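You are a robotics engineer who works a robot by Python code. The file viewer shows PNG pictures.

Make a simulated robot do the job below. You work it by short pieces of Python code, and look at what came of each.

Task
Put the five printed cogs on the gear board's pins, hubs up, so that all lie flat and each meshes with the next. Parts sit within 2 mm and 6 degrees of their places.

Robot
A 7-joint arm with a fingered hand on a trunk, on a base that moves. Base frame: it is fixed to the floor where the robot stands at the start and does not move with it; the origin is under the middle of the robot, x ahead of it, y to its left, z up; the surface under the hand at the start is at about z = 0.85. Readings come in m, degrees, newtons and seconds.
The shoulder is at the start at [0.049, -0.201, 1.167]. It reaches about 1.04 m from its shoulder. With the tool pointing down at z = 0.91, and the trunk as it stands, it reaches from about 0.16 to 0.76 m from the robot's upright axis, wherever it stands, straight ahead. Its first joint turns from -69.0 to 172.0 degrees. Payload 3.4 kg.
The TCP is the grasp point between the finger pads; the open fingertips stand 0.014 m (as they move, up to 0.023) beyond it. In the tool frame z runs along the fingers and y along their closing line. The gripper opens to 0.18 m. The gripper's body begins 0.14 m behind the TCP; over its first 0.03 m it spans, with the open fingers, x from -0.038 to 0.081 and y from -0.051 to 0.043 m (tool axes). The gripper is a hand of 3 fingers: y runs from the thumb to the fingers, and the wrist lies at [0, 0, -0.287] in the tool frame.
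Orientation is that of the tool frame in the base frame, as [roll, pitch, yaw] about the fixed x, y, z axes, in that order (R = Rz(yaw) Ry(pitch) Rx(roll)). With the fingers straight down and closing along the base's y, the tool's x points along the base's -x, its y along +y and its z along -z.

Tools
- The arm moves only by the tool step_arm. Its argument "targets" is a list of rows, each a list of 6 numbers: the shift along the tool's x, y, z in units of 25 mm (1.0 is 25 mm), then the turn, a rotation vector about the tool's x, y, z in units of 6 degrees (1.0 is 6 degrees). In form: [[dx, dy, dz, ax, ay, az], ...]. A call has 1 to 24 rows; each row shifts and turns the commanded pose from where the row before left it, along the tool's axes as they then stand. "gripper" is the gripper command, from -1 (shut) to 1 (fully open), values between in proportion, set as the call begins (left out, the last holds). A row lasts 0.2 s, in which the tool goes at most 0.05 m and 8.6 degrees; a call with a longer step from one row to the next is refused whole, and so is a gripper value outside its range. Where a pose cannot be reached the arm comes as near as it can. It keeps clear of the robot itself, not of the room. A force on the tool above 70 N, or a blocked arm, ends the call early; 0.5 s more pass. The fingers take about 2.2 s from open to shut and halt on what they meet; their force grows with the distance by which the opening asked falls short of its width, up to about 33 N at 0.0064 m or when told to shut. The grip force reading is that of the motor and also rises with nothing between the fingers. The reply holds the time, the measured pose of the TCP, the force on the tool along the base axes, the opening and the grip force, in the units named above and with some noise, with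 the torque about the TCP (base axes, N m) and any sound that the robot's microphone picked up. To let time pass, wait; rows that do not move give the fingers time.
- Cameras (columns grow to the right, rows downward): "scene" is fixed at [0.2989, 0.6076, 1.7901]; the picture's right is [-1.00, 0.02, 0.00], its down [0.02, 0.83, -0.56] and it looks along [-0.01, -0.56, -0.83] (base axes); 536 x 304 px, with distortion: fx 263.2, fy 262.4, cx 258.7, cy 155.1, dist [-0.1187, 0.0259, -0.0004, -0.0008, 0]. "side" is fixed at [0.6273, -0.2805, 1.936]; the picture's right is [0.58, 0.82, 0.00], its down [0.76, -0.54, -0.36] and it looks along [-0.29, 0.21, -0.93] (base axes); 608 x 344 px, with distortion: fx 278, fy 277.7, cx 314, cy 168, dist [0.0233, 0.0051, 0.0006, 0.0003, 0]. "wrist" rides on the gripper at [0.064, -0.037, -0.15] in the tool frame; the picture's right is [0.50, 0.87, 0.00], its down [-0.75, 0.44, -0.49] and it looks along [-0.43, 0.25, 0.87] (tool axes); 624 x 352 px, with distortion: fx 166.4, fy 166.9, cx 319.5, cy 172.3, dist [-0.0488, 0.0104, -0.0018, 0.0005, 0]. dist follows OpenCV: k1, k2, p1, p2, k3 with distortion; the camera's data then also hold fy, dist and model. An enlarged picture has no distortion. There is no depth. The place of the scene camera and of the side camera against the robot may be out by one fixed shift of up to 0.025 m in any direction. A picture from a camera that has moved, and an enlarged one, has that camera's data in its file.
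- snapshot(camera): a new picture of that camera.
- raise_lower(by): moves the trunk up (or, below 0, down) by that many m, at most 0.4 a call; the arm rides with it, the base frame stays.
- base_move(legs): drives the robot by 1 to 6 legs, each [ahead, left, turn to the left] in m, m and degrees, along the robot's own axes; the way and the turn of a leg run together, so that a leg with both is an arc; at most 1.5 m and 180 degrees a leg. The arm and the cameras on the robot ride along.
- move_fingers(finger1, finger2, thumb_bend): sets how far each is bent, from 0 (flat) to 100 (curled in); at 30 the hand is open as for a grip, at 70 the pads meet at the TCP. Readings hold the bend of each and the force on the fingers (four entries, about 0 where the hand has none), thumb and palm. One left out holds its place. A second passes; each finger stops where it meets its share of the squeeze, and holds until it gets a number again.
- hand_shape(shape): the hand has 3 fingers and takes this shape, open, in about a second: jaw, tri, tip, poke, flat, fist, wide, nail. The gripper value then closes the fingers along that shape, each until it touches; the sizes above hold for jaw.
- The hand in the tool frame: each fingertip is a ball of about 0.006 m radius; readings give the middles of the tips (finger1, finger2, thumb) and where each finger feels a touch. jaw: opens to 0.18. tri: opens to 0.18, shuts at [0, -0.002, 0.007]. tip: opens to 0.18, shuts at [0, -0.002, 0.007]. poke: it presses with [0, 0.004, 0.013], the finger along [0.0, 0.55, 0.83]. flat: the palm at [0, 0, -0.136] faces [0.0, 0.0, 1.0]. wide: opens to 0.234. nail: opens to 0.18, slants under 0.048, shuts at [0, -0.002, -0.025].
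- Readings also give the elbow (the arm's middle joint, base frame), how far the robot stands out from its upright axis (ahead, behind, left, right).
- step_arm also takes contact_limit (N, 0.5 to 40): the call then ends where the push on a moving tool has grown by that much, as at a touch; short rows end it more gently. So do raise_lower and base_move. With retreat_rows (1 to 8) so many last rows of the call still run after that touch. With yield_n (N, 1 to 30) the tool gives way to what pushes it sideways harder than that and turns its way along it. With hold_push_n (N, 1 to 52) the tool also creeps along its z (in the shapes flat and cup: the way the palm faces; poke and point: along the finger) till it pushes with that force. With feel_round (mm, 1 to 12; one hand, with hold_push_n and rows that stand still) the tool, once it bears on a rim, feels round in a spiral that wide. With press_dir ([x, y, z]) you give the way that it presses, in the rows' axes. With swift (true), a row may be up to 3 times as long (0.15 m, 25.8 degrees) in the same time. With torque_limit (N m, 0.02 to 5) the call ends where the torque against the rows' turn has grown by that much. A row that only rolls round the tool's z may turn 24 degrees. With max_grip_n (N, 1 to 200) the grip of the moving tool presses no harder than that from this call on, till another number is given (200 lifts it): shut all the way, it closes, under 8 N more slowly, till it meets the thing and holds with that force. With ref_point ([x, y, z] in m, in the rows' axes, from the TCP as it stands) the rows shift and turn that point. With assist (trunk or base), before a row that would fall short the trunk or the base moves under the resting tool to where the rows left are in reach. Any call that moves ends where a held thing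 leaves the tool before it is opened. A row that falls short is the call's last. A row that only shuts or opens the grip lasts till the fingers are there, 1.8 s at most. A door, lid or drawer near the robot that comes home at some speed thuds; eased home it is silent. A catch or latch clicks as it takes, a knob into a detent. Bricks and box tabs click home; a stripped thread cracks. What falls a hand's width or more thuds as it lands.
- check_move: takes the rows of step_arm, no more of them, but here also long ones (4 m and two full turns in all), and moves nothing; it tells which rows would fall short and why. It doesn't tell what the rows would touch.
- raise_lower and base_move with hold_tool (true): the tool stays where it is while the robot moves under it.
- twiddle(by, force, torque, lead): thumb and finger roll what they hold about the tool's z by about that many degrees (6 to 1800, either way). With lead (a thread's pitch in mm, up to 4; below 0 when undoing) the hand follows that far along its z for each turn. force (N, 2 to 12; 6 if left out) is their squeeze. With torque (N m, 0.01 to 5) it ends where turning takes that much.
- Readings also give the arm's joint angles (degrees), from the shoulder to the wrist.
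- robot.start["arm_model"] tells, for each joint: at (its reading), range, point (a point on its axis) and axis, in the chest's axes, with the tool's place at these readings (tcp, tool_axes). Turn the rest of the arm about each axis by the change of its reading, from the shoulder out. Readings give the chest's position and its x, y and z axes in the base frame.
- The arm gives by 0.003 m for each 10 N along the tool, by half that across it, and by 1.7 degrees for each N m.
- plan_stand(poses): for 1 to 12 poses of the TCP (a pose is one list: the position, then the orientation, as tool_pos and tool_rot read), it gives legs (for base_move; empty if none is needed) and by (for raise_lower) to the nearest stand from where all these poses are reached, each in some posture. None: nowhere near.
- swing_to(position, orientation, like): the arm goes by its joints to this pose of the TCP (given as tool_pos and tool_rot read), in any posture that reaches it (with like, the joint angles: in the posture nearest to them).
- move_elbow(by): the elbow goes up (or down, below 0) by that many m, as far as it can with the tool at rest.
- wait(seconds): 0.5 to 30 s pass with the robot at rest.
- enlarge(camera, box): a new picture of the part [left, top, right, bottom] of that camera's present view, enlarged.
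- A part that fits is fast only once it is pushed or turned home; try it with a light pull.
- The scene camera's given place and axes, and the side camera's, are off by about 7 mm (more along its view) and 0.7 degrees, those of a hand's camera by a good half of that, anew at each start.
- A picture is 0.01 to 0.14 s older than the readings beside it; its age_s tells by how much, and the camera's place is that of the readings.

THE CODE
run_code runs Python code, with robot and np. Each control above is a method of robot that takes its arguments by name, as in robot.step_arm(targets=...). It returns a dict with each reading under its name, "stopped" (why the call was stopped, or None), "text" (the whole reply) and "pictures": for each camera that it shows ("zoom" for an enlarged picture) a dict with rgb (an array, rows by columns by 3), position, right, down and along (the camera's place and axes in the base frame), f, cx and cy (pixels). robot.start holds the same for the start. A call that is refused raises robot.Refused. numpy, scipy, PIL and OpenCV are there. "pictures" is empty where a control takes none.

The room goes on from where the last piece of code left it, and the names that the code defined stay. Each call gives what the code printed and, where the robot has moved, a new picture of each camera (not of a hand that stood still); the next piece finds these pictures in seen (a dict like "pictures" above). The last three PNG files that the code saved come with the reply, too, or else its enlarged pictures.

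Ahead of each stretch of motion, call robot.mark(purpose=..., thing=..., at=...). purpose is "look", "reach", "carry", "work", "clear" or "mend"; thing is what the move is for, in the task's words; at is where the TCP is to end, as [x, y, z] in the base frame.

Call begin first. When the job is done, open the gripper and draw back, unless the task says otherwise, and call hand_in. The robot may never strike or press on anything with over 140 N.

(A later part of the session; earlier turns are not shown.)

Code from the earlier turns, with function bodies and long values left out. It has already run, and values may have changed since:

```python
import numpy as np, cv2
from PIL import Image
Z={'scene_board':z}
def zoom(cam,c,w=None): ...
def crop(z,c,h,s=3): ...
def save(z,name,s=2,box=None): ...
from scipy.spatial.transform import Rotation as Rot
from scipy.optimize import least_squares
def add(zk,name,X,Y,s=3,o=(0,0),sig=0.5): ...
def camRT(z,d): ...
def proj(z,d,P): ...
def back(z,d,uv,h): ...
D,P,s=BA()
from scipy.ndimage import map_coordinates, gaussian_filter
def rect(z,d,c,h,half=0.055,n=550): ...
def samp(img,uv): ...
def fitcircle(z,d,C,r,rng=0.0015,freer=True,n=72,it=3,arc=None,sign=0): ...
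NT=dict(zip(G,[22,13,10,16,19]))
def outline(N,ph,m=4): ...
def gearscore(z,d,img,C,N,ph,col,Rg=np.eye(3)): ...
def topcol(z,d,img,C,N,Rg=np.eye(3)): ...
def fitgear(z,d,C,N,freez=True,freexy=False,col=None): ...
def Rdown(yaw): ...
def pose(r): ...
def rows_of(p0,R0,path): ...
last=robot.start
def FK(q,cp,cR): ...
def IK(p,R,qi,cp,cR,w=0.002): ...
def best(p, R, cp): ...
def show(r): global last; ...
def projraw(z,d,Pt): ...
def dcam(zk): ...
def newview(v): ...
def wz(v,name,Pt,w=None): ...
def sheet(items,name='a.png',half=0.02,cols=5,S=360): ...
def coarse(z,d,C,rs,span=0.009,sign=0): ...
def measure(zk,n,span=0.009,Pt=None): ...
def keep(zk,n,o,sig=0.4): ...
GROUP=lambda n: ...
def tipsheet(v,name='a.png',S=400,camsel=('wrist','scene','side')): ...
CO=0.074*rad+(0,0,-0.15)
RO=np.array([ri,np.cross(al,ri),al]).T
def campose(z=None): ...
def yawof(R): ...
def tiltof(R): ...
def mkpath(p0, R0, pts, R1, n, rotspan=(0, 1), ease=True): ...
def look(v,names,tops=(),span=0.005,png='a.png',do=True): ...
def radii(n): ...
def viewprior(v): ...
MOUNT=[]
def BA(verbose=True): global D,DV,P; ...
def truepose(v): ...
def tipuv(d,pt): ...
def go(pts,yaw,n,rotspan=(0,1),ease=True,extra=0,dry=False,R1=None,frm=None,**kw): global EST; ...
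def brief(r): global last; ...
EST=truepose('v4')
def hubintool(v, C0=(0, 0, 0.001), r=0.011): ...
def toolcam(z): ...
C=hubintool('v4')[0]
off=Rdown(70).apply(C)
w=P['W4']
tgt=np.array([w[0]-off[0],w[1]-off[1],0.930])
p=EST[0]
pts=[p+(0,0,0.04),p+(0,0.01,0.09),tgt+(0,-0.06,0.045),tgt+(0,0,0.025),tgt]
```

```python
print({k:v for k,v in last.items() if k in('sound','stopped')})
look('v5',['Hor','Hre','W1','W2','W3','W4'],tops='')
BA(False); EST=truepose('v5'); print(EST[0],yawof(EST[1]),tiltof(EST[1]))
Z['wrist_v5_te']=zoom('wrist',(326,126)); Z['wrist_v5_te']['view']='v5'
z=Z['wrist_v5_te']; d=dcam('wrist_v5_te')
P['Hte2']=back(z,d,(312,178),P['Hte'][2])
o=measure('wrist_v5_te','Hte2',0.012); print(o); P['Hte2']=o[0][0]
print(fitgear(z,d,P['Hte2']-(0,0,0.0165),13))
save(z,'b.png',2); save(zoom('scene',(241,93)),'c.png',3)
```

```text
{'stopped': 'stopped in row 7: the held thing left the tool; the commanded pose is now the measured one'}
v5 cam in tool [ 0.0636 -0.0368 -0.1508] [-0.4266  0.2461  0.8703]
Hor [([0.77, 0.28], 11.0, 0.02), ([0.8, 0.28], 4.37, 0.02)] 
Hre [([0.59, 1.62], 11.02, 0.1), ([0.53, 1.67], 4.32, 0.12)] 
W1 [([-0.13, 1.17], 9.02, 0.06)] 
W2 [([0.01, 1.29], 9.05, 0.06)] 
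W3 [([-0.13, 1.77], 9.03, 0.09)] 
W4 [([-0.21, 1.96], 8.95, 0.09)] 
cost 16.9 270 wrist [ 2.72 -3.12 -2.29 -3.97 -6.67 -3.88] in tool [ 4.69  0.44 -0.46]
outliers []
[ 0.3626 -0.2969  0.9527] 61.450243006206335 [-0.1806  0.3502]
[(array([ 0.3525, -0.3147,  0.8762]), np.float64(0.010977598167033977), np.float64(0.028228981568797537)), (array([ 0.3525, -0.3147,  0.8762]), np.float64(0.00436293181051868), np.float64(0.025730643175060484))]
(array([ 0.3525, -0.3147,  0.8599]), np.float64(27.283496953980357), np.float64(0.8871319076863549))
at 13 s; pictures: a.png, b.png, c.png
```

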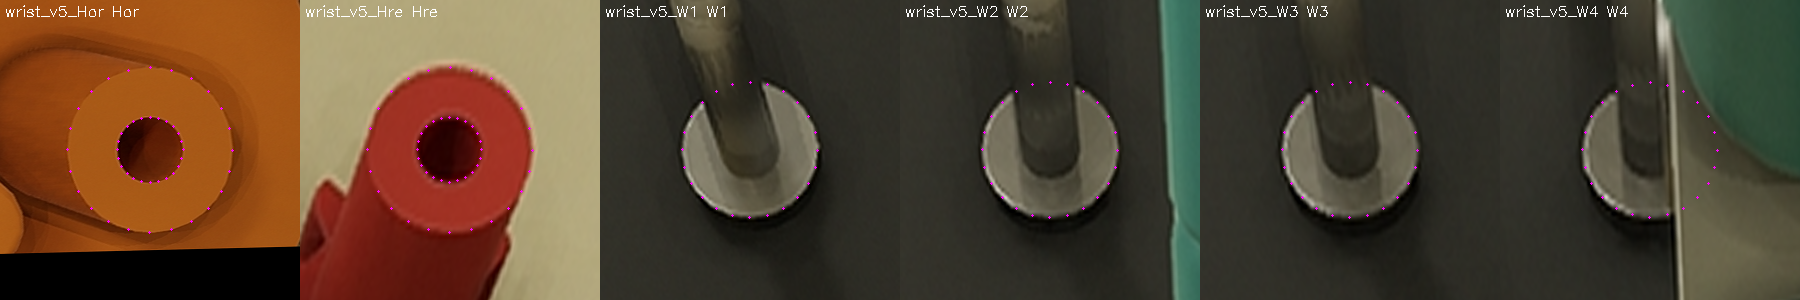

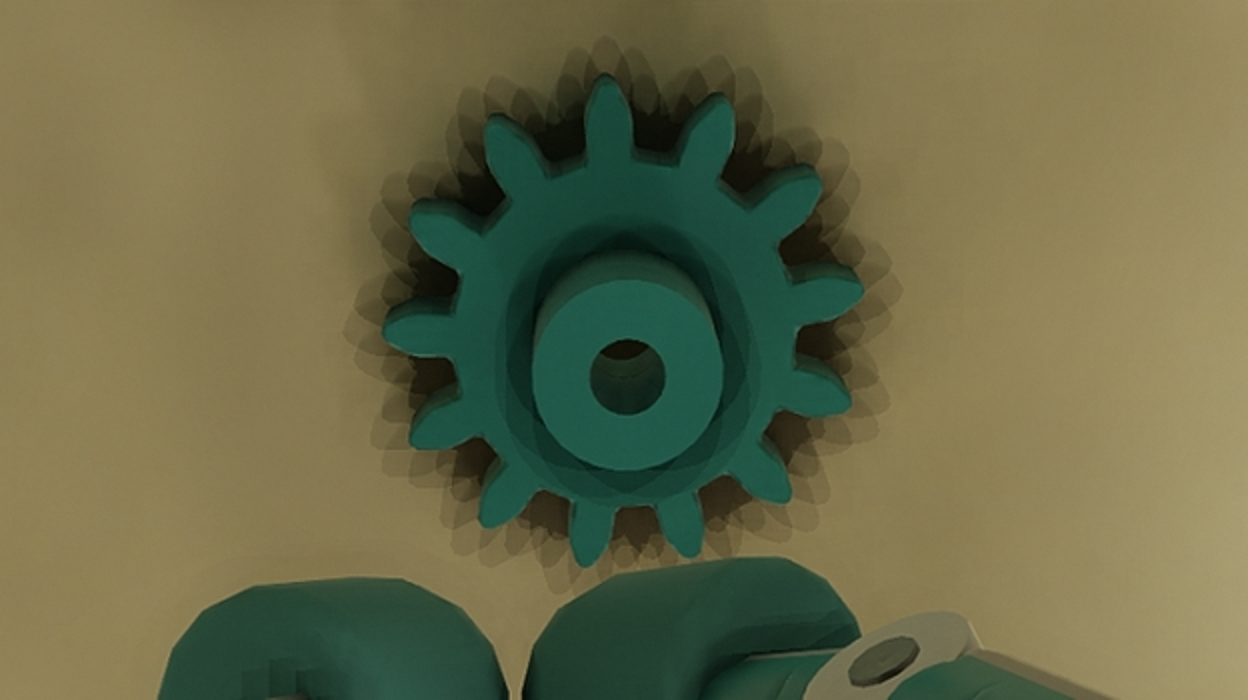

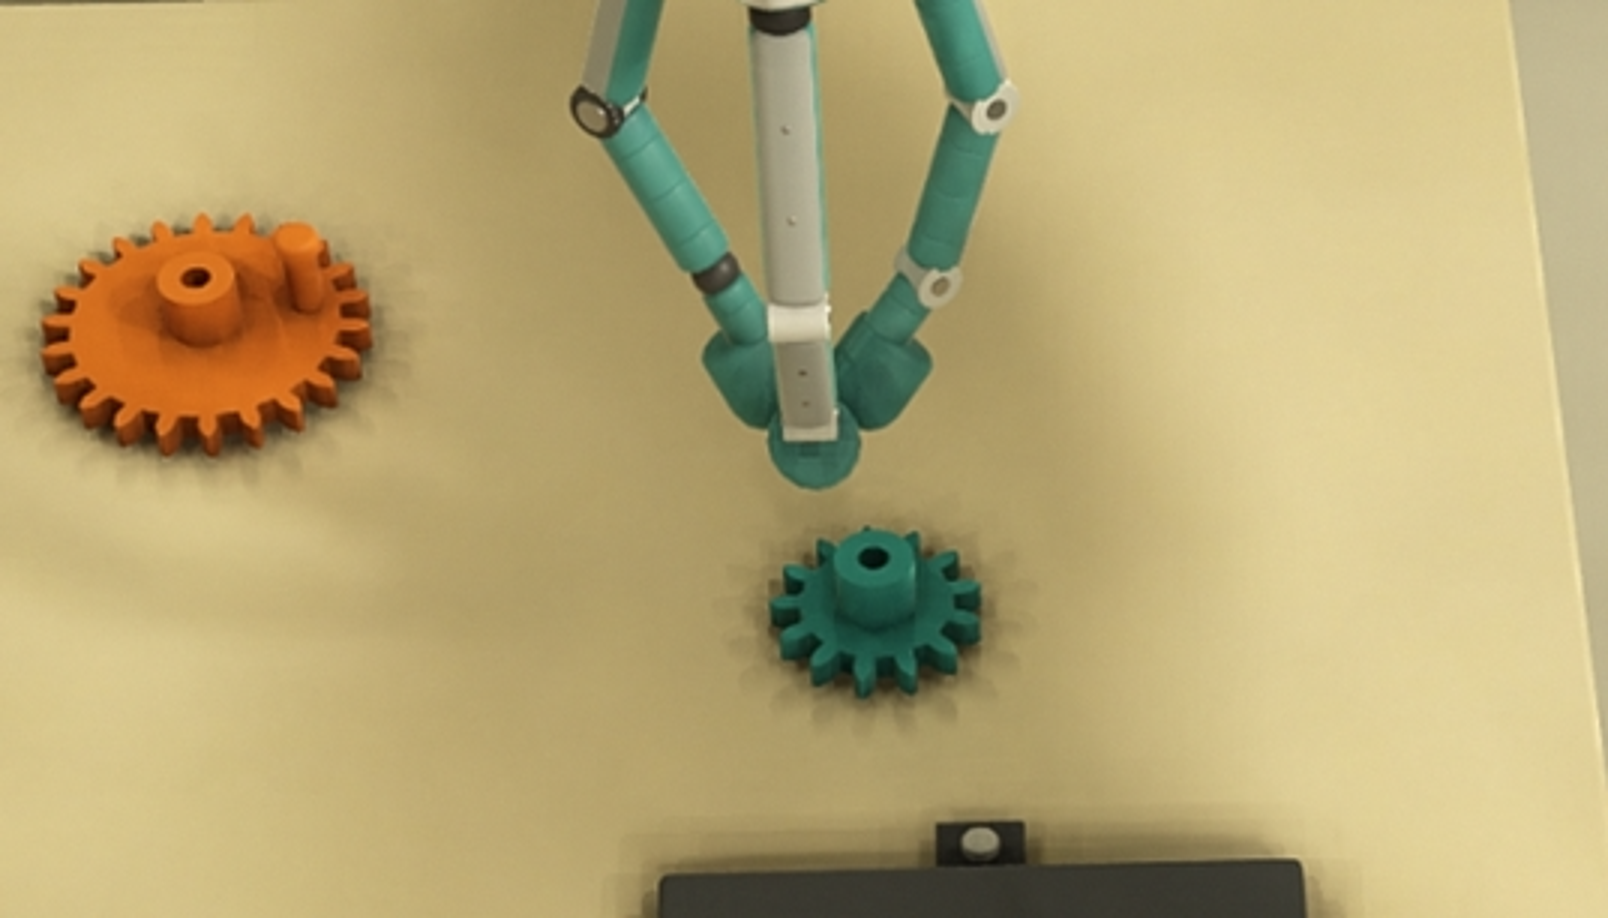

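```python
def mountRT(d): return RO@Rot.from_rotvec(d[3:]).as_matrix(),CO+RO@d[:3]
def tocam(C): Rm,tm=mountRT(D['wrist']); return (C-tm)@Rm
def fromcam(q,d): Rm,tm=mountRT(d); return tm+Rm@q
q4=tocam(hubintool('v4')[0])
MOUNT[:]=[lambda D_,P_:(fromcam(q4,D_['wrist'])-(0.0020,0.00215,-0.001))/np.array([0.0003,0.0003,0.002])]
keep('wrist_v5_te','Hte2',o)
BA(); EST=truepose('v5'); print(EST[0],hubintool('v4'))
h=P['Hte2']
robot.mark(purpose='mend',thing='teal cog',at=[float(v) for v in h])
r=go([(h[0],h[1],0.93),(h[0],h[1],h[2]+0.022)],60,6,gripper=-0.58,max_grip_n=6,extra=1)
```

```text
cost 16.3 274 wrist [ 4.18 -2.74 -1.87 -3.87 -7.24 -2.43] in tool [ 4.95  1.97 -0.28]
v0 [ 0.4   0.22 -0.59 -0.32 -1.18  1.16]
v1 [-0.71  0.61 -0.53 -0.03 -0.34  0.05]
v2 [ 0.55 -0.42 -0.12 -0.19  0.67 -0.32]
v3 [-0.53 -0.47  0.27  0.15  0.06 -0.8 ]
v4 [ 0.29 -0.3   0.3  -0.16  0.85  0.26]
v5 [ 0.04  0.03  0.38  0.33 -0.73 -0.52]
Hor [ 547.17 -428.32  875.89] [0.71 0.81 1.77]
Hpu [612.06 195.95 875.89] [2.11 1.3  1.77]
Hre [499.83  -7.99 875.88] [1.32 0.83 1.77]
Hte [ 369.61 -344.45  875.9 ] [0.47 0.45 1.77]
Hte2 [ 351.28 -313.99  875.89] [0.48 0.49 1.77]
Hye [297.71 422.01 875.91] [2.93 1.28 1.77]
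T1 [ 292.76 -152.79  887.39] [0.8  0.66 1.76]
W1 [ 292.75 -152.8   864.84] [0.8  0.66 1.77]
W2 [330.97 -93.29 864.87] [0.99 0.64 1.77]
W3 [311.58 -37.8  864.86] [1.19 0.71 1.77]
W4 [339.5   -0.39 864.87] [1.32 0.72 1.77]
W5 [311.47  64.82 864.82] [1.57 0.77 1.77]
[70.73, 58.78, 46.68, 70.98]
outliers []
[ 0.3628 -0.2968  0.9527] (array([ 0.002 ,  0.0021, -0.0012]), np.float64(0.004395417496091872), np.float64(0.07105005904006728), np.float64(0.03699070953631402))
time_s: 14.8 | tool_pos: [0.3503, -0.3151, 0.8982] | tool_rot: [-180.0, -0.1, -120.1] | wrist_force: [-0.3, 0.1, 0.7] | torque: [0.0, 0.0, -0.02] | opening: 0.0365 | grasp_force: 0.0 | bend: [62.0, 62.0, 62.0] | finger forces: [0.0, 0.0, 0.0, 0.0, 0.0, 0.0] | fingertips: [[0.0225, 0.0121, 0.0071], [-0.0224, 0.0117, 0.0075], [-0.0001, -0.0248, 0.0068]] | joint angles: [79.4, 83.7, -70.2, 128.5, -89.3, 94.4, 74.6]
mean reading [ 350.94 -315.01  898.2 ] yaw 59.95 tilt [ 0.12 -0.24] err mm [-0.35 -1.02  0.3 ]
at 15 s; pictures: scene, wrist, side
```

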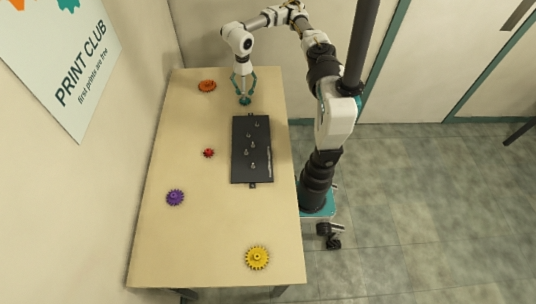

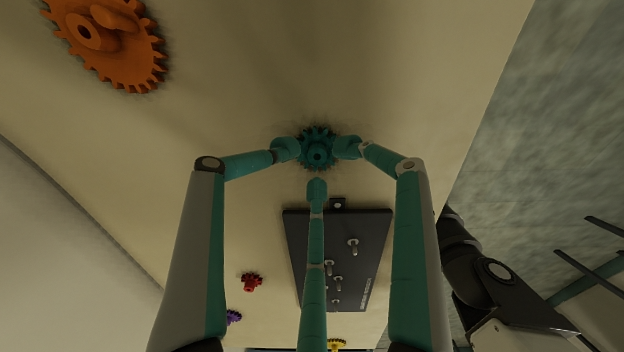

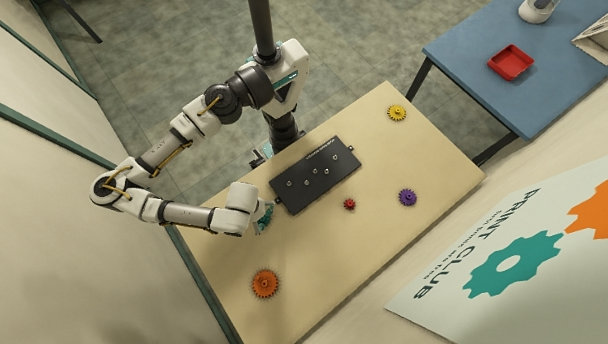

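```python
look('v6',['Hte2','Hor','Hre','W1','W2','W3'],tops='')
BA(False); EST=truepose('v6'); h=P['Hte2']; print(EST[0]*1e3,h*1e3)
r=go([h+(0,0,-0.001)],60,4,contact_limit=4)
if not r['stopped']:
    r=robot.step_arm(targets=[[0.]*6]*3,gripper=0.013/0.09-1,max_grip_n=6); brief(r)
    newview('v7'); print(hubintool('v7')); save(Z['wrist_v7_hand'],'c.png',2)
```

```text
v6 cam in tool [ 0.0631 -0.0375 -0.1502] [-0.4255  0.2432  0.8717]
Hte2 [([0.33, -0.05], 11.01, 0.03), ([0.31, -0.05], 4.37, 0.02)] 
Hor [([1.47, -0.53], 11.03, 0.02), ([1.47, -0.54], 4.39, 0.02)] 
Hre [([0.44, -0.41], 10.96, 0.11), ([0.36, -0.37], 4.33, 0.11)] 
W1 [([0.41, -0.26], 8.95, 0.05)] 
W2 [([0.42, -0.33], 9.01, 0.06)] 
W3 [([0.43, -0.71], 8.98, 0.08)] 
cost 16.9 292 wrist [ 4.17 -2.75 -1.87 -3.98 -7.19 -2.53] in tool [ 4.96  1.95 -0.27]
outliers []
[ 351.1924 -314.7235  897.8038] [ 351.1949 -314.0036  875.9699]
time_s: 16.3 | tool_pos: [0.3523, -0.3144, 0.8745] | tool_rot: [-180.0, -0.1, -120.1] | wrist_force: [0.8, -0.6, 0.7] | torque: [-0.02, -0.02, 0.03] | opening: 0.0365 | grasp_force: 0.1 | bend: [62.0, 62.0, 62.0] | finger forces: [0.0, 0.0, 0.0, 0.1, 0.0, 0.0] | fingertips: [[0.0225, 0.0121, 0.0071], [-0.0224, 0.0117, 0.0075], [-0.0001, -0.0248, 0.0068]] | joint angles: [76.9, 83.8, -71.6, 128.5, -91.9, 91.5, 74.4]
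mean reading [ 352.35 -314.07  874.69] yaw 59.82 tilt [ 0.14 -0.1 ] err mm [ 1.16 -0.07 -0.28]
time_s: 17.6 | tool_pos: [0.3522, -0.3144, 0.8744] | tool_rot: [-179.9, -0.1, -120.1] | wrist_force: [-0.5, -0.1, -0.7] | mean force: [0.05, 0.01, 0.05] | torque: [0.03, 0.01, 0.02] | opening: 0.0184 | grasp_force: 5.6 | bend: [66.0, 67.0, 66.0] | finger forces: [5.7, 4.7, 0.0, 0.0, 5.5, 0.1] | fingertips: [[0.013, 0.0083, 0.0069], [-0.0115, 0.0071, 0.007], [0.0002, -0.0141, 0.0067]] | touch: [[0.0113, 0.0062, 0.0067], [-0.0077, 0.0057, 0.0067], [0.0017, -0.0102, 0.0067]] | joint angles: [76.9, 83.8, -71.6, 128.5, -91.9, 91.5, 74.4]
v7 cam in tool [ 0.0638 -0.0365 -0.1504] [-0.4284  0.2444  0.8699]
(array([ 0.0015,  0.    , -0.0016]), np.float64(0.004371912445031668), np.float64(0.03919512625621232), np.float64(0.021278119468413143))
at 18 s; pictures: scene, wrist, side, a.png, c.png
```

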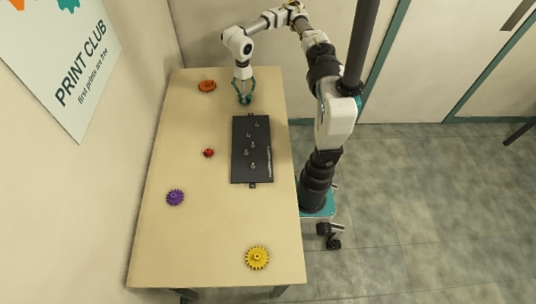

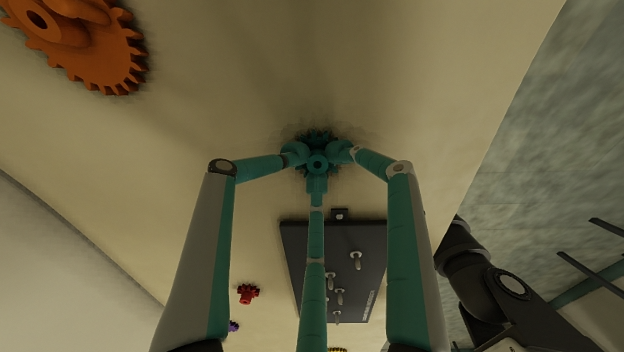

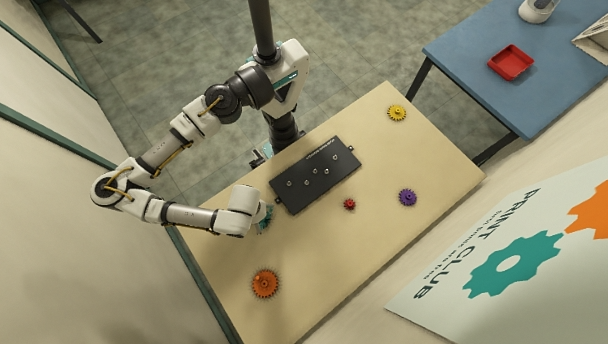

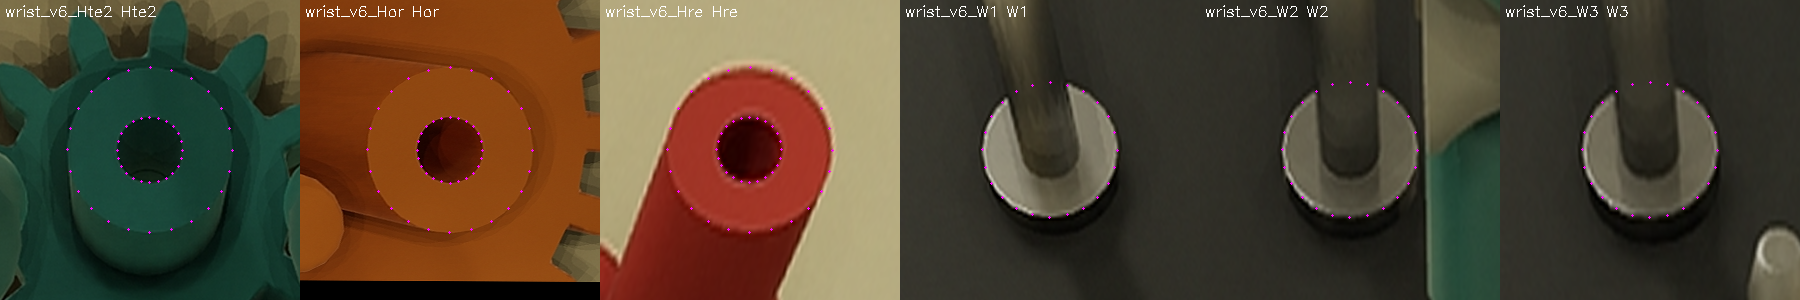

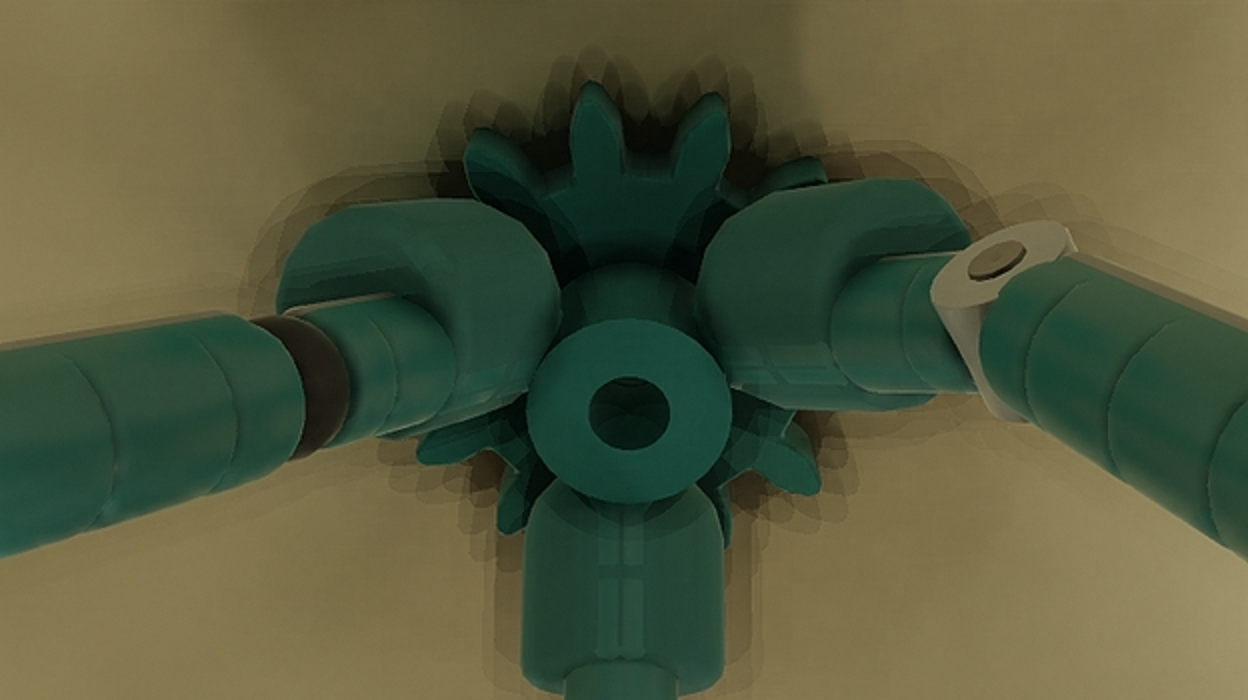

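```python
robot.mark(purpose='carry',thing='teal cog',at=[0.3395,-0.0004,0.892])
p=EST[0]
r=go([p+(0,0,0.022)],60,5,extra=2)
newview('v8'); print(hubintool('v8')); save(Z['wrist_v8_hand'],'c.png',2)
save(zoom('scene',(243,97)),'b.png',4,(150,50,390,250))
```

```text
time_s: 19.1 | tool_pos: [0.3523, -0.3127, 0.8972] | tool_rot: [-180.0, -0.1, -120.1] | wrist_force: [0.3, 0.2, 0.1] | mean force: [0.29, -0.02, -0.09] | torque: [-0.04, 0.03, -0.02] | opening: 0.0179 | grasp_force: 6.1 | bend: [66.0, 67.0, 66.0] | finger forces: [6.1, 4.9, 0.0, 0.0, 5.3, 0.0] | fingertips: [[0.013, 0.0083, 0.0069], [-0.0115, 0.0071, 0.007], [0.0002, -0.0141, 0.0067]] | touch: [[0.0099, 0.0057, 0.0069], [-0.0075, 0.0069, 0.0067], [0.0006, -0.0101, 0.0061]] | joint angles: [78.6, 83.5, -69.6, 128.5, -89.5, 94.3, 74.7]
mean reading [ 352.24 -313.02  897.39] yaw 60.0 tilt [ 0.15 -0.09] err mm [1.05 0.98 0.42]
v8 cam in tool [ 0.0649 -0.0369 -0.1504] [-0.4274  0.2443  0.8704]
(array([ 0.0016,  0.0001, -0.0017]), np.float64(0.004381040941397035), np.float64(0.038142801103431365), np.float64(0.025354235371878264))
at 19 s; pictures: scene, wrist, side, c.png, b.png
```

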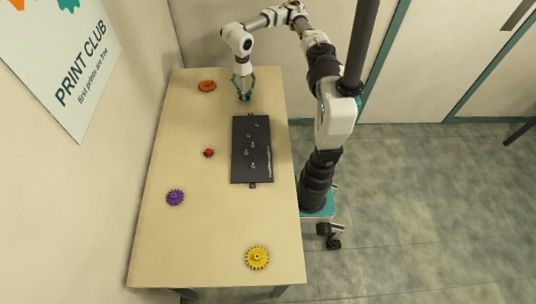

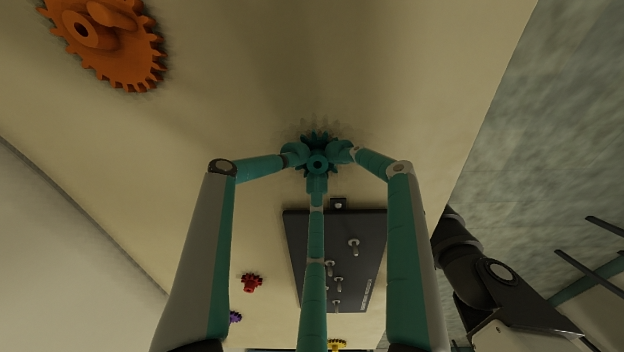

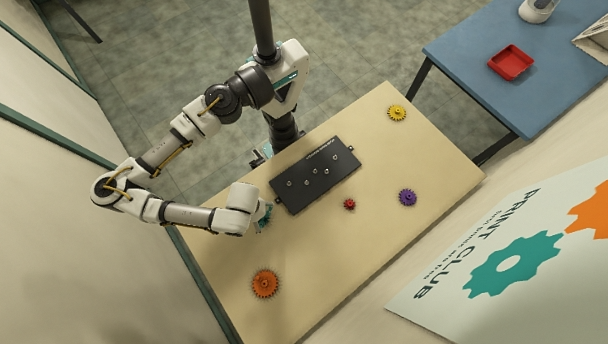

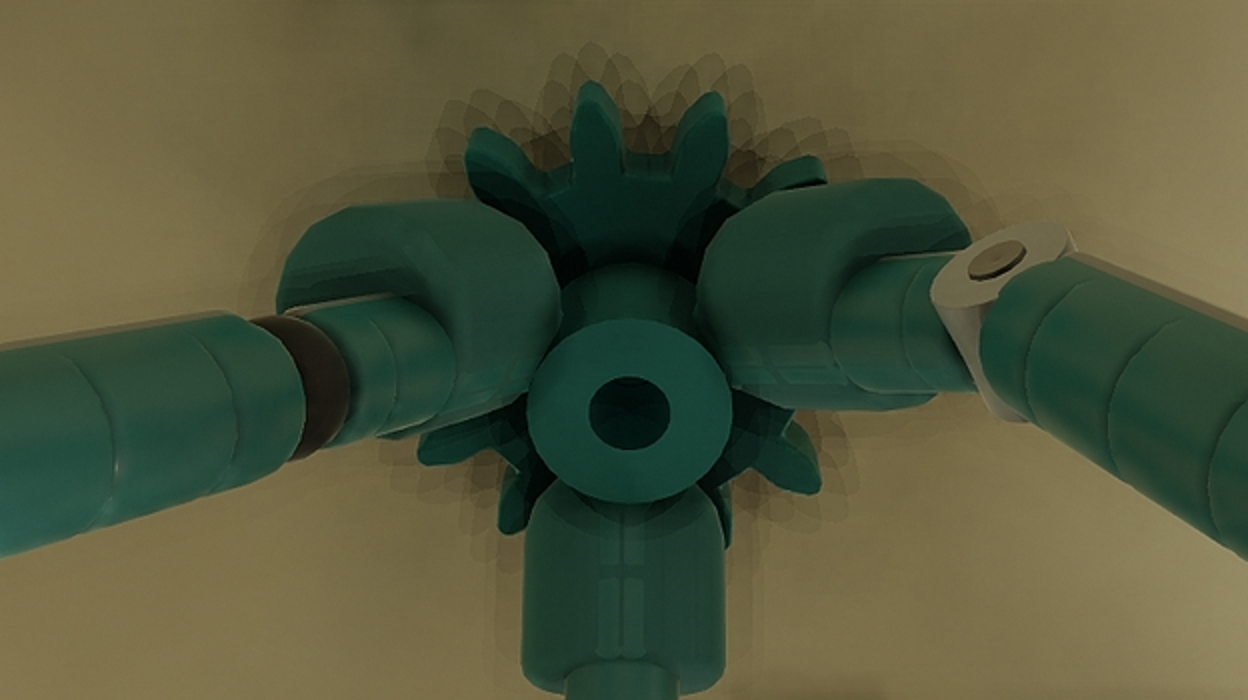

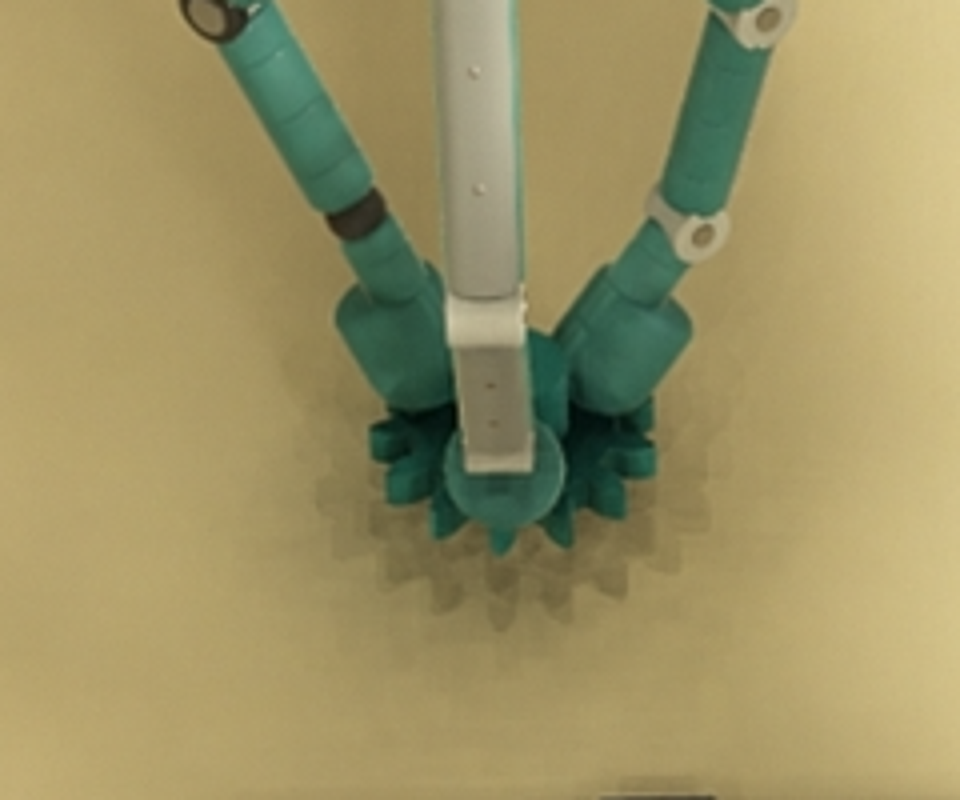

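```python
C=hubintool('v8')[0]
off=Rdown(70).apply(C); w=P['W4']
tgt=np.array([w[0]-off[0],w[1]-off[1],0.925])
p=EST[0]
pts=[p+(0,0,0.025),p+(0,0.025,0.052),tgt+(0,-0.05,0.025),tgt+(0,0,0.018),tgt]
go(pts,70,19,dry=True)
r=go(pts,70,19,rotspan=(0.1,0.85),extra=2)
```

```text
max step mm 20.545945930336487 deg 0.5882352941176664
every row is in reach
fingertips at the last pose, as now bent (base frame): [[0.329, -0.008, 0.917], [0.339, 0.015, 0.917], [0.355, -0.003, 0.917]]
time_s: 23.4 | tool_pos: [0.3418, 0.0014, 0.924] | tool_rot: [180.0, 0.2, -110.1] | wrist_force: [-0.5, 0.4, 0.0] | mean force: [-0.19, -0.32, 0.03] | torque: [0.0, -0.01, 0.03] | opening: 0.0174 | grasp_force: 5.9 | bend: [66.0, 67.0, 66.0] | finger forces: [6.4, 5.5, 0.0, 0.1, 4.9, 0.0] | fingertips: [[0.0129, 0.0089, 0.0073], [-0.0109, 0.0078, 0.007], [0.0002, -0.0141, 0.0067]] | touch: [[0.0103, 0.0063, 0.0061], [-0.0077, 0.007, 0.0069], [0.0013, -0.0104, 0.0075]] | joint angles: [94.6, 26.3, -82.0, 122.0, -86.8, 96.8, 116.0]
mean reading [341.68   1.46 923.91] yaw 69.77 tilt [0.12 0.19] err mm [ 1.63  0.45 -1.09]
at 23 s; pictures: scene, wrist, side
```

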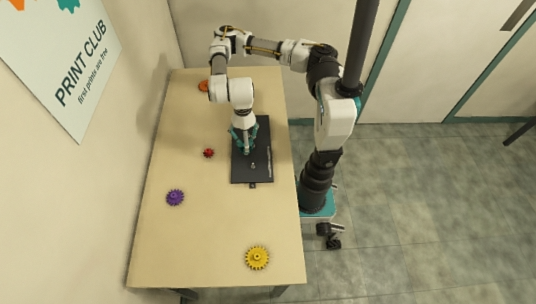

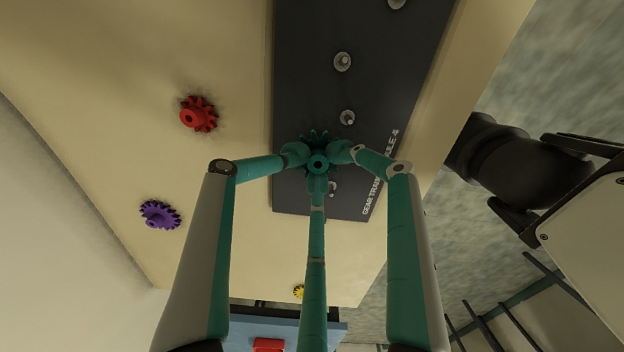

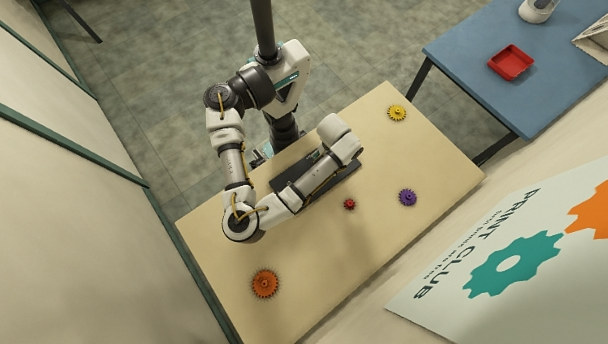

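```python
from matplotlib.path import Path as MPath
```

```text
Traceback (most recent call last):
  File "code28", line 2, in <module>
    from matplotlib.path import Path as MPath
ModuleNotFoundError: No module named 'matplotlib'
at 23 s; pictures: none, as the robot has not moved
```

```python
zr=Z['wrist_v8_hand']
def tonorm(pts): 
    a=np.array(pts,float)/2-0.5; return np.stack([(a[:,0]-zr['cx'])/zr['f'],(a[:,1]-zr['cy'])/zr['f']],-1).astype(np.float32)
FMASK=[tonorm([(-400,400),(0,345),(255,310),(278,295),(290,245),(350,200),(475,195),(545,245),(565,300),(555,350),(530,395),(380,440),(290,465),(0,560),(-400,700)]),
 tonorm([(693,300),(705,240),(750,200),(900,175),(965,225),(1070,218),(1248,320),(1600,450),(1600,750),(1248,565),(1020,425),(940,400),(880,415),(800,412),(730,390)]),
 tonorm([(520,520),(555,480),(700,485),(728,520),(728,700),(700,1200),(550,1200),(520,700)])]
HH=0.0164
def hiddenby(Pw,t,C,Rg,c2=(0,0),r=0.0118,z0=-HH,z1=0):
    a=(Pw-C)@Rg; b=(t-C)@Rg; hid=np.zeros(len(a),bool)
    for zz in np.linspace(z0+0.0005,z1,12):
        s=(zz-a[:,2])/(b[2]-a[:,2]); q=a+(b-a)*s[:,None]; hid|=(np.hypot(q[:,0]-c2[0],q[:,1]-c2[1])<r)&(s>0.002)
    return hid
def fit6(z,d,C,Rg,N,mask=True,draw=None,rngs=(0.001,0.0007,0.0005,0.0005),flat=False,extra_hide=None,fixz=False):
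    # C: hub top centre, Rg: gear axes (z up the hub, x along a tooth), in the frame of z's camera data
    img=gaussian_filter(z['rgb'].astype(float),(0.6,0.6,0)); Rc,t=camRT(z,d); C=np.array(C,float)
    p,n=outline(N,0); p=p-(0,0,HH); a=np.linspace(0,2*np.pi,60,endpoint=False); e=np.stack([np.cos(a),np.sin(a),0*a],-1)
    nt=len(p); p=np.r_[p,e*0.011,e[::2]*0.00438]; n=np.r_[n,e,e[::2]]
    for rng in rngs:
        Pw=C+p@Rg.T; Nw=n@Rg.T; uv=proj(z,d,Pw); H,W=img.shape[:2]
        ok=(uv[:,0]>5)&(uv[:,0]<W-5)&(uv[:,1]>5)&(uv[:,1]<H-5)
        ok[:nt]&=~hiddenby(Pw[:nt],t,C,Rg)
        if extra_hide is not None: ok&=~extra_hide(Pw,t)
        if mask:
            xy=(uv-(z['cx'],z['cy']))/z['f']
            for poly in FMASK: ok[:nt]&=np.array([cv2.pointPolygonTest(poly*1000,(float(x*1000),float(y*1000)),True)<-14 for x,y in xy[:nt]])
        tt=np.linspace(-rng,rng,31); v=samp(img,proj(z,d,Pw[ok][:,None]+Nw[ok][:,None]*tt[None,:,None]))
        g=np.linalg.norm(np.gradient(v,axis=1),axis=-1); j=np.clip(g.argmax(1),1,29); i=np.arange(len(j))
        den=g[i,j-1]-2*g[i,j]+g[i,j+1]; off=tt[j]+np.clip(0.5*(g[i,j-1]-g[i,j+1])/np.where(den<0,den,-1e9),-1,1)*(tt[1]-tt[0])
        U=proj(z,d,Pw[ok]+Nw[ok]*off[:,None]); Tn=proj(z,d,Pw[ok]+np.cross(Rg[:,2],Nw[ok])*1e-4)-uv[ok]; Nn=np.stack([Tn[:,1],-Tn[:,0]],-1); Nn/=np.linalg.norm(Nn,axis=1)[:,None]
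        w=np.sqrt(np.minimum(g[i,j]/np.median(g[i,j]),1.2))*((j>1)&(j<29))
        sgn=np.sign(((proj(z,d,Pw[ok]+Nw[ok]*1e-4)-uv[ok])*Nn).sum(1)); tooth=(np.arange(len(p))<nt)[ok]
        def f(x):
            R=Rg@Rot.from_rotvec(x[3:6]*(0.02,0.02,0.02)).as_matrix()
            r=((proj(z,d,C+x[:3]*1e-3+(p[ok]+n[ok]*(tooth*x[6]*1e-3)[:,None])@R.T)-U)*Nn).sum(1)*w
            return np.r_[r,x[3:5]*(100 if flat else 0.01),x[6]*3,x[2]*(100 if fixz else 0)]
        s=least_squares(f,np.zeros(7),loss='cauchy',f_scale=0.5)
        C=C+s.x[:3]*1e-3; Rg=Rg@Rot.from_rotvec(s.x[3:6]*0.02).as_matrix()
    if draw:
        im=np.array(Image.fromarray(z['rgb']).resize((W*2,H*2),Image.BICUBIC))
        for u in proj(z,d,C+p[ok]@Rg.T): cv2.circle(im,(int(round(u[0]*2+.5)),int(round(u[1]*2+.5))),1,(255,0,255),-1)
        Image.fromarray(im).save(draw)
    return C,Rg,float(np.median(np.abs(s.fun))),int(ok.sum())
def inhand(v,k,draw='c.png'):
    N=NT[k]; C=hubintool(v)[0]
    zk='wrist_%s_hand'%v
    if N>13:
        zk='wrist_%s_handw'%v
        if zk not in Z: Z[zk]=zoom('wrist',(317,152),190); Z[zk]['view']=v
    z=toolcam(Z[zk]); d=np.zeros(6); img=gaussian_filter(z['rgb'].astype(float),(0.6,0.6,0))
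    F=np.diag([1.,-1,-1]); best=[]
    p,n=outline(N,0); p=p-(0,0,HH)
    for ph in np.linspace(0,2*np.pi/N,40,endpoint=False):
        Rg=F@Rot.from_rotvec([0,0,ph]).as_matrix()
        a=samp(img,proj(z,d,C+(p-n*0.0005)@Rg.T)); b=samp(img,proj(z,d,C+(p+n*0.0005)@Rg.T))
        best.append((np.tanh(np.linalg.norm(a-b,axis=1)/25).mean(),ph))
    ph=max(best)[1]
    C,Rg,e,m=fit6(z,d,C,F@Rot.from_rotvec([0,0,ph]).as_matrix(),N,draw=draw)
    print('in hand',v,'hub top',np.round(C*1e3,2),'tilt',np.round(np.degrees(Rg[:2,2]),2),'phase',round(np.degrees(np.arctan2(Rg[1,0],Rg[0,0]))%(360/N),2),'res',round(e,2),m)
    return C,Rg
look('v9',['Hre','Hpu','W1','W2','W3','W5'],tops='235')
BA(); EST=truepose('v9'); print(EST[0]*1e3,yawof(EST[1]),tiltof(EST[1]))
hubintool('v9')
for v in ('v4','v7','v8','v9'): C,Rg=inhand(v,'te')
```

```text
v9 cam in tool [ 0.0642 -0.0365 -0.1498] [-0.4273  0.2445  0.8705]
Hre [([0.38, -0.93], 11.0, 0.04), ([0.41, -0.94], 4.38, 0.03)] 
Hpu [([0.75, -0.58], 11.0, 0.08), ([0.79, -0.54], 4.34, 0.1)] 
W2 [([0.2, -0.97], 8.97, 0.03)] 
W3 [([0.16, -0.95], 8.97, 0.04)] 
W5 [([0.22, -1.07], 8.89, 0.08)] 
cost 18.2 314 wrist [ 4.14 -2.76 -1.87 -4.08 -7.15 -2.32] in tool [ 4.94  1.92 -0.27]
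v0 [ 0.25  0.16 -0.65 -0.17 -1.31  1.09]
v1 [-0.66  0.54 -0.64  0.14 -0.45 -0.01]
v2 [ 0.59 -0.47 -0.27 -0.03  0.57 -0.38]
v3 [-0.49 -0.51  0.1   0.33 -0.02 -0.85]
v4 [ 0.31 -0.35  0.12 -0.01  0.83  0.19]
v5 [ 0.14  0.    0.24  0.62 -0.98 -0.53]
v6 [-0.29 -0.13  0.39 -0.65  0.06 -0.63]
v9 [-0.03  0.52  0.43 -0.54  0.42  0.96]
Hor [ 547.06 -428.46  876.1 ] [0.63 0.6  1.75]
Hpu [611.97 195.48 876.1 ] [1.2  1.01 1.76]
Hre [499.78  -8.36 876.08] [0.76 0.67 1.75]
Hte [ 369.62 -344.63  876.11] [0.45 0.41 1.75]
Hte2 [ 351.25 -314.14  876.1 ] [0.44 0.43 1.76]
Hye [297.79 421.43 876.12] [1.63 1.13 1.75]
T1 [ 292.81 -153.08  887.59] [0.51 0.52 1.74]
W1 [ 292.81 -153.09  865.06] [0.51 0.51 1.75]
W2 [331.02 -93.6  865.1 ] [0.58 0.52 1.75]
W3 [311.61 -38.13 865.07] [0.68 0.57 1.75]
W4 [339.54  -0.76 865.09] [0.75 0.61 1.75]
W5 [311.52  64.38 865.05] [0.87 0.65 1.75]
[70.7, 58.76, 46.66, 70.91]
outliers []
[341.505    2.1852 923.8261] 69.80031890794933 [0.044  0.2092]
in hand v4 hub top [ 2.02  2.1  -1.3 ] tilt [1.13 1.79] phase 14.82 res 0.16 155
in hand v7 hub top [ 1.31  0.15 -1.22] tilt [0.81 0.27] phase 16.78 res 0.2 157
in hand v8 hub top [ 1.46  0.12 -1.46] tilt [0.59 0.51] phase 16.54 res 0.24 157
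in hand v9 hub top [ 1.6   0.57 -1.29] tilt [0.37 0.76] phase 15.45 res 0.13 152
at 23 s; pictures: a.png, c.png
```

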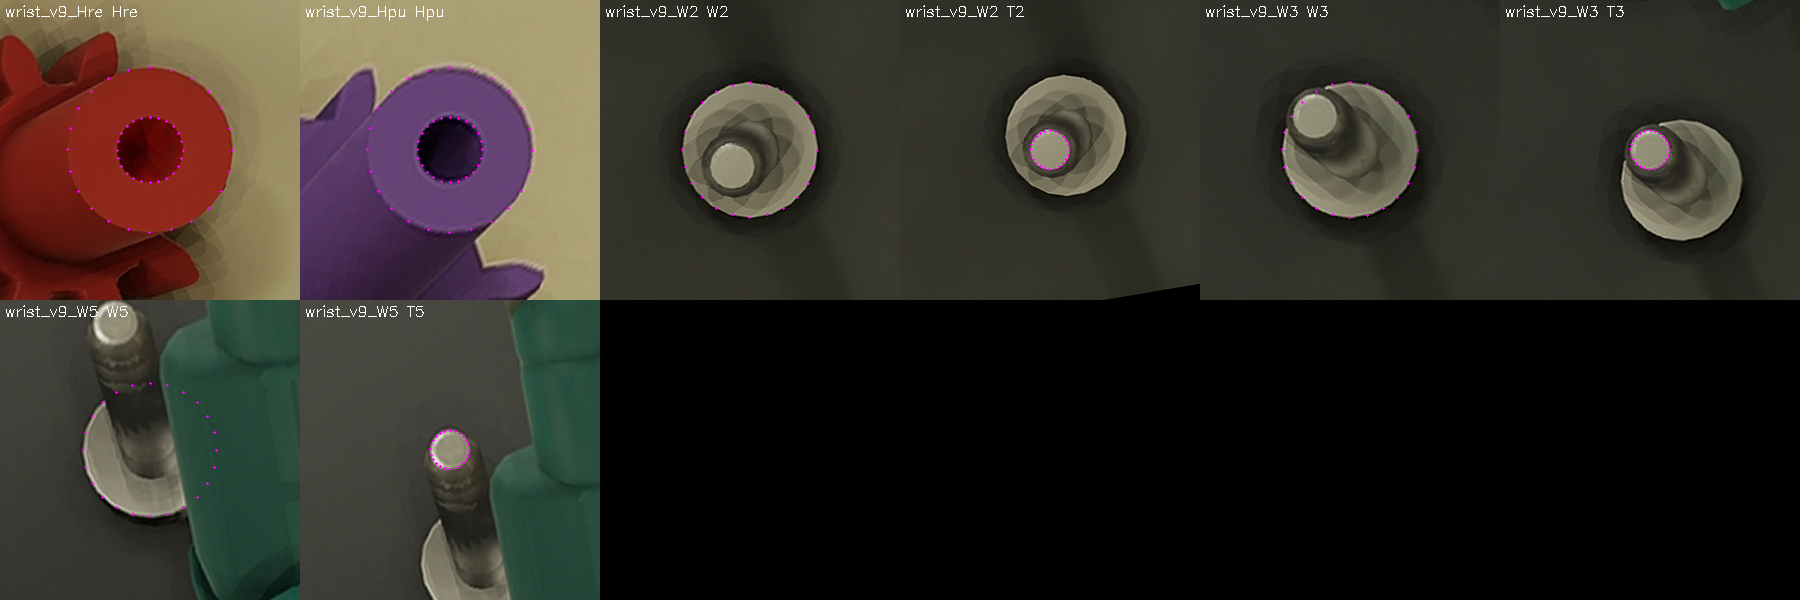

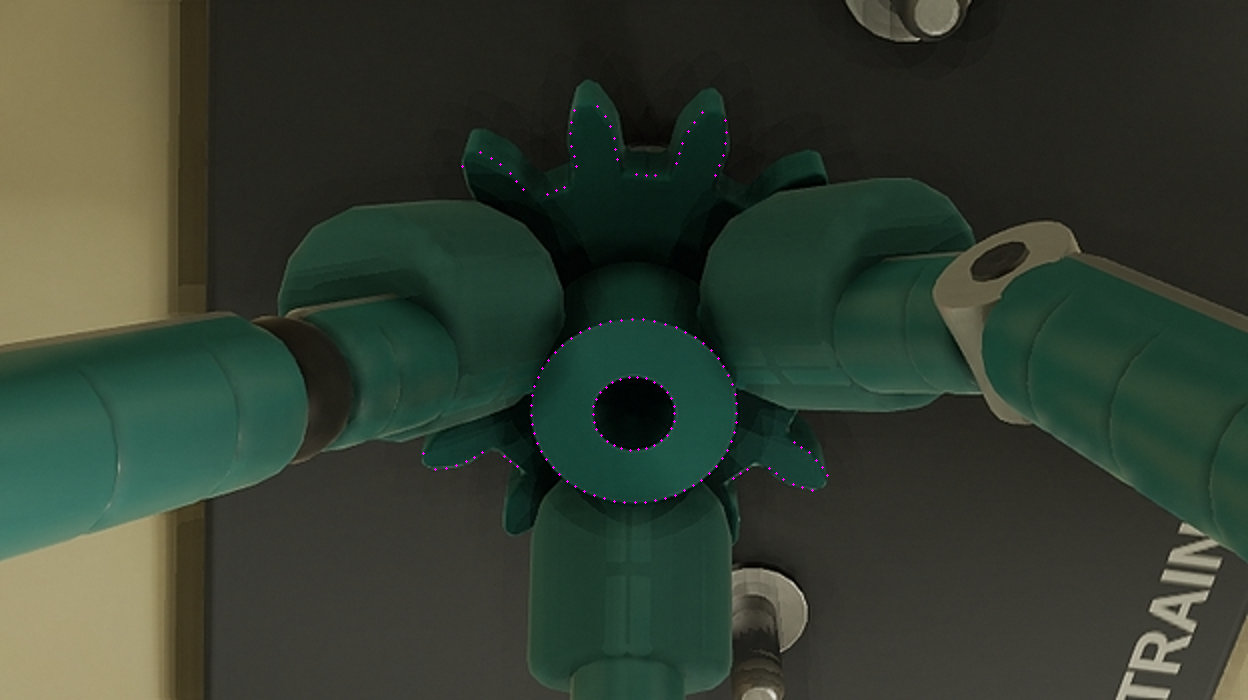

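```python
GH=0.0264
def bore(EST,C,Rg,depth=0.020):
    return EST[0]+EST[1].apply(C-Rg[:,2]*depth)
def target(pin,C,Rg,R1,zhub,depth=0.020):
    w=P['W'+pin]; o=R1.apply(C-Rg[:,2]*depth); return np.array([w[0]-o[0],w[1]-o[1],zhub-R1.apply(C)[2]])
print('bore - pin',(bore(EST,C,Rg)-P['T4'])*1e3)
t=target('4',C,Rg,Rdown(70),P['T4'][2]+GH+0.002)
r=go([t],70,3,contact_limit=3)
look('v10',['Hre','Hpu','W2','W3'],tops='23')
BA(False); EST=truepose('v10'); C,Rg=inhand('v10','te'); print(EST[0]*1e3,t*1e3,'bore - pin',(bore(EST,C,Rg)-P['T4'])*1e3)
```

```text
bore - pin [ 1.1889  1.7489 17.5292]
time_s: 24.5 | tool_pos: [0.3416, -0.0004, 0.9156] | tool_rot: [-179.9, -0.1, -110.2] | wrist_force: [-0.1, 0.2, -1.2] | torque: [0.02, -0.01, 0.01] | opening: 0.0174 | grasp_force: 5.4 | bend: [66.0, 67.0, 66.0] | finger forces: [6.3, 5.6, 0.0, 0.0, 5.0, 0.0] | fingertips: [[0.0129, 0.0089, 0.0073], [-0.0109, 0.0078, 0.007], [0.0002, -0.0141, 0.0067]] | touch: [[0.01, 0.0059, 0.007], [-0.0073, 0.0067, 0.0066], [0.0011, -0.0097, 0.0062]] | joint angles: [94.0, 26.3, -82.7, 122.2, -87.8, 96.7, 116.1]
mean reading [340.91  -0.2  915.96] yaw 69.85 tilt [ 0.1 -0.2] err mm [ 0.57 -0.72  1.27]
v10 cam in tool [ 0.064  -0.0354 -0.1508] [-0.4255  0.2456  0.871 ]
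Hre [([0.25, 0.0], 11.05, 0.04), ([0.3, -0.02], 4.4, 0.03)] 
Hpu [([0.75, 1.21], 11.03, 0.08), ([0.78, 1.32], 4.32, 0.11)] 
W2 [([-0.38, -0.67], 8.99, 0.04)] 
W3 [([-0.51, -0.42], 9.01, 0.05)] 
cost 19.2 332 wrist [ 4.11 -2.74 -1.88 -4.08 -7.11 -2.11] in tool [ 4.92  1.9  -0.29]
outliers []
in hand v10 hub top [ 1.5   0.6  -1.13] tilt [0.6  0.75] phase 15.22 res 0.16 152
[340.7481   0.3368 915.6283] [340.3363   0.5187 914.694 ] bore - pin [0.3925 0.1628 9.0141]
at 24 s; pictures: scene, wrist, side, a.png, c.png
```

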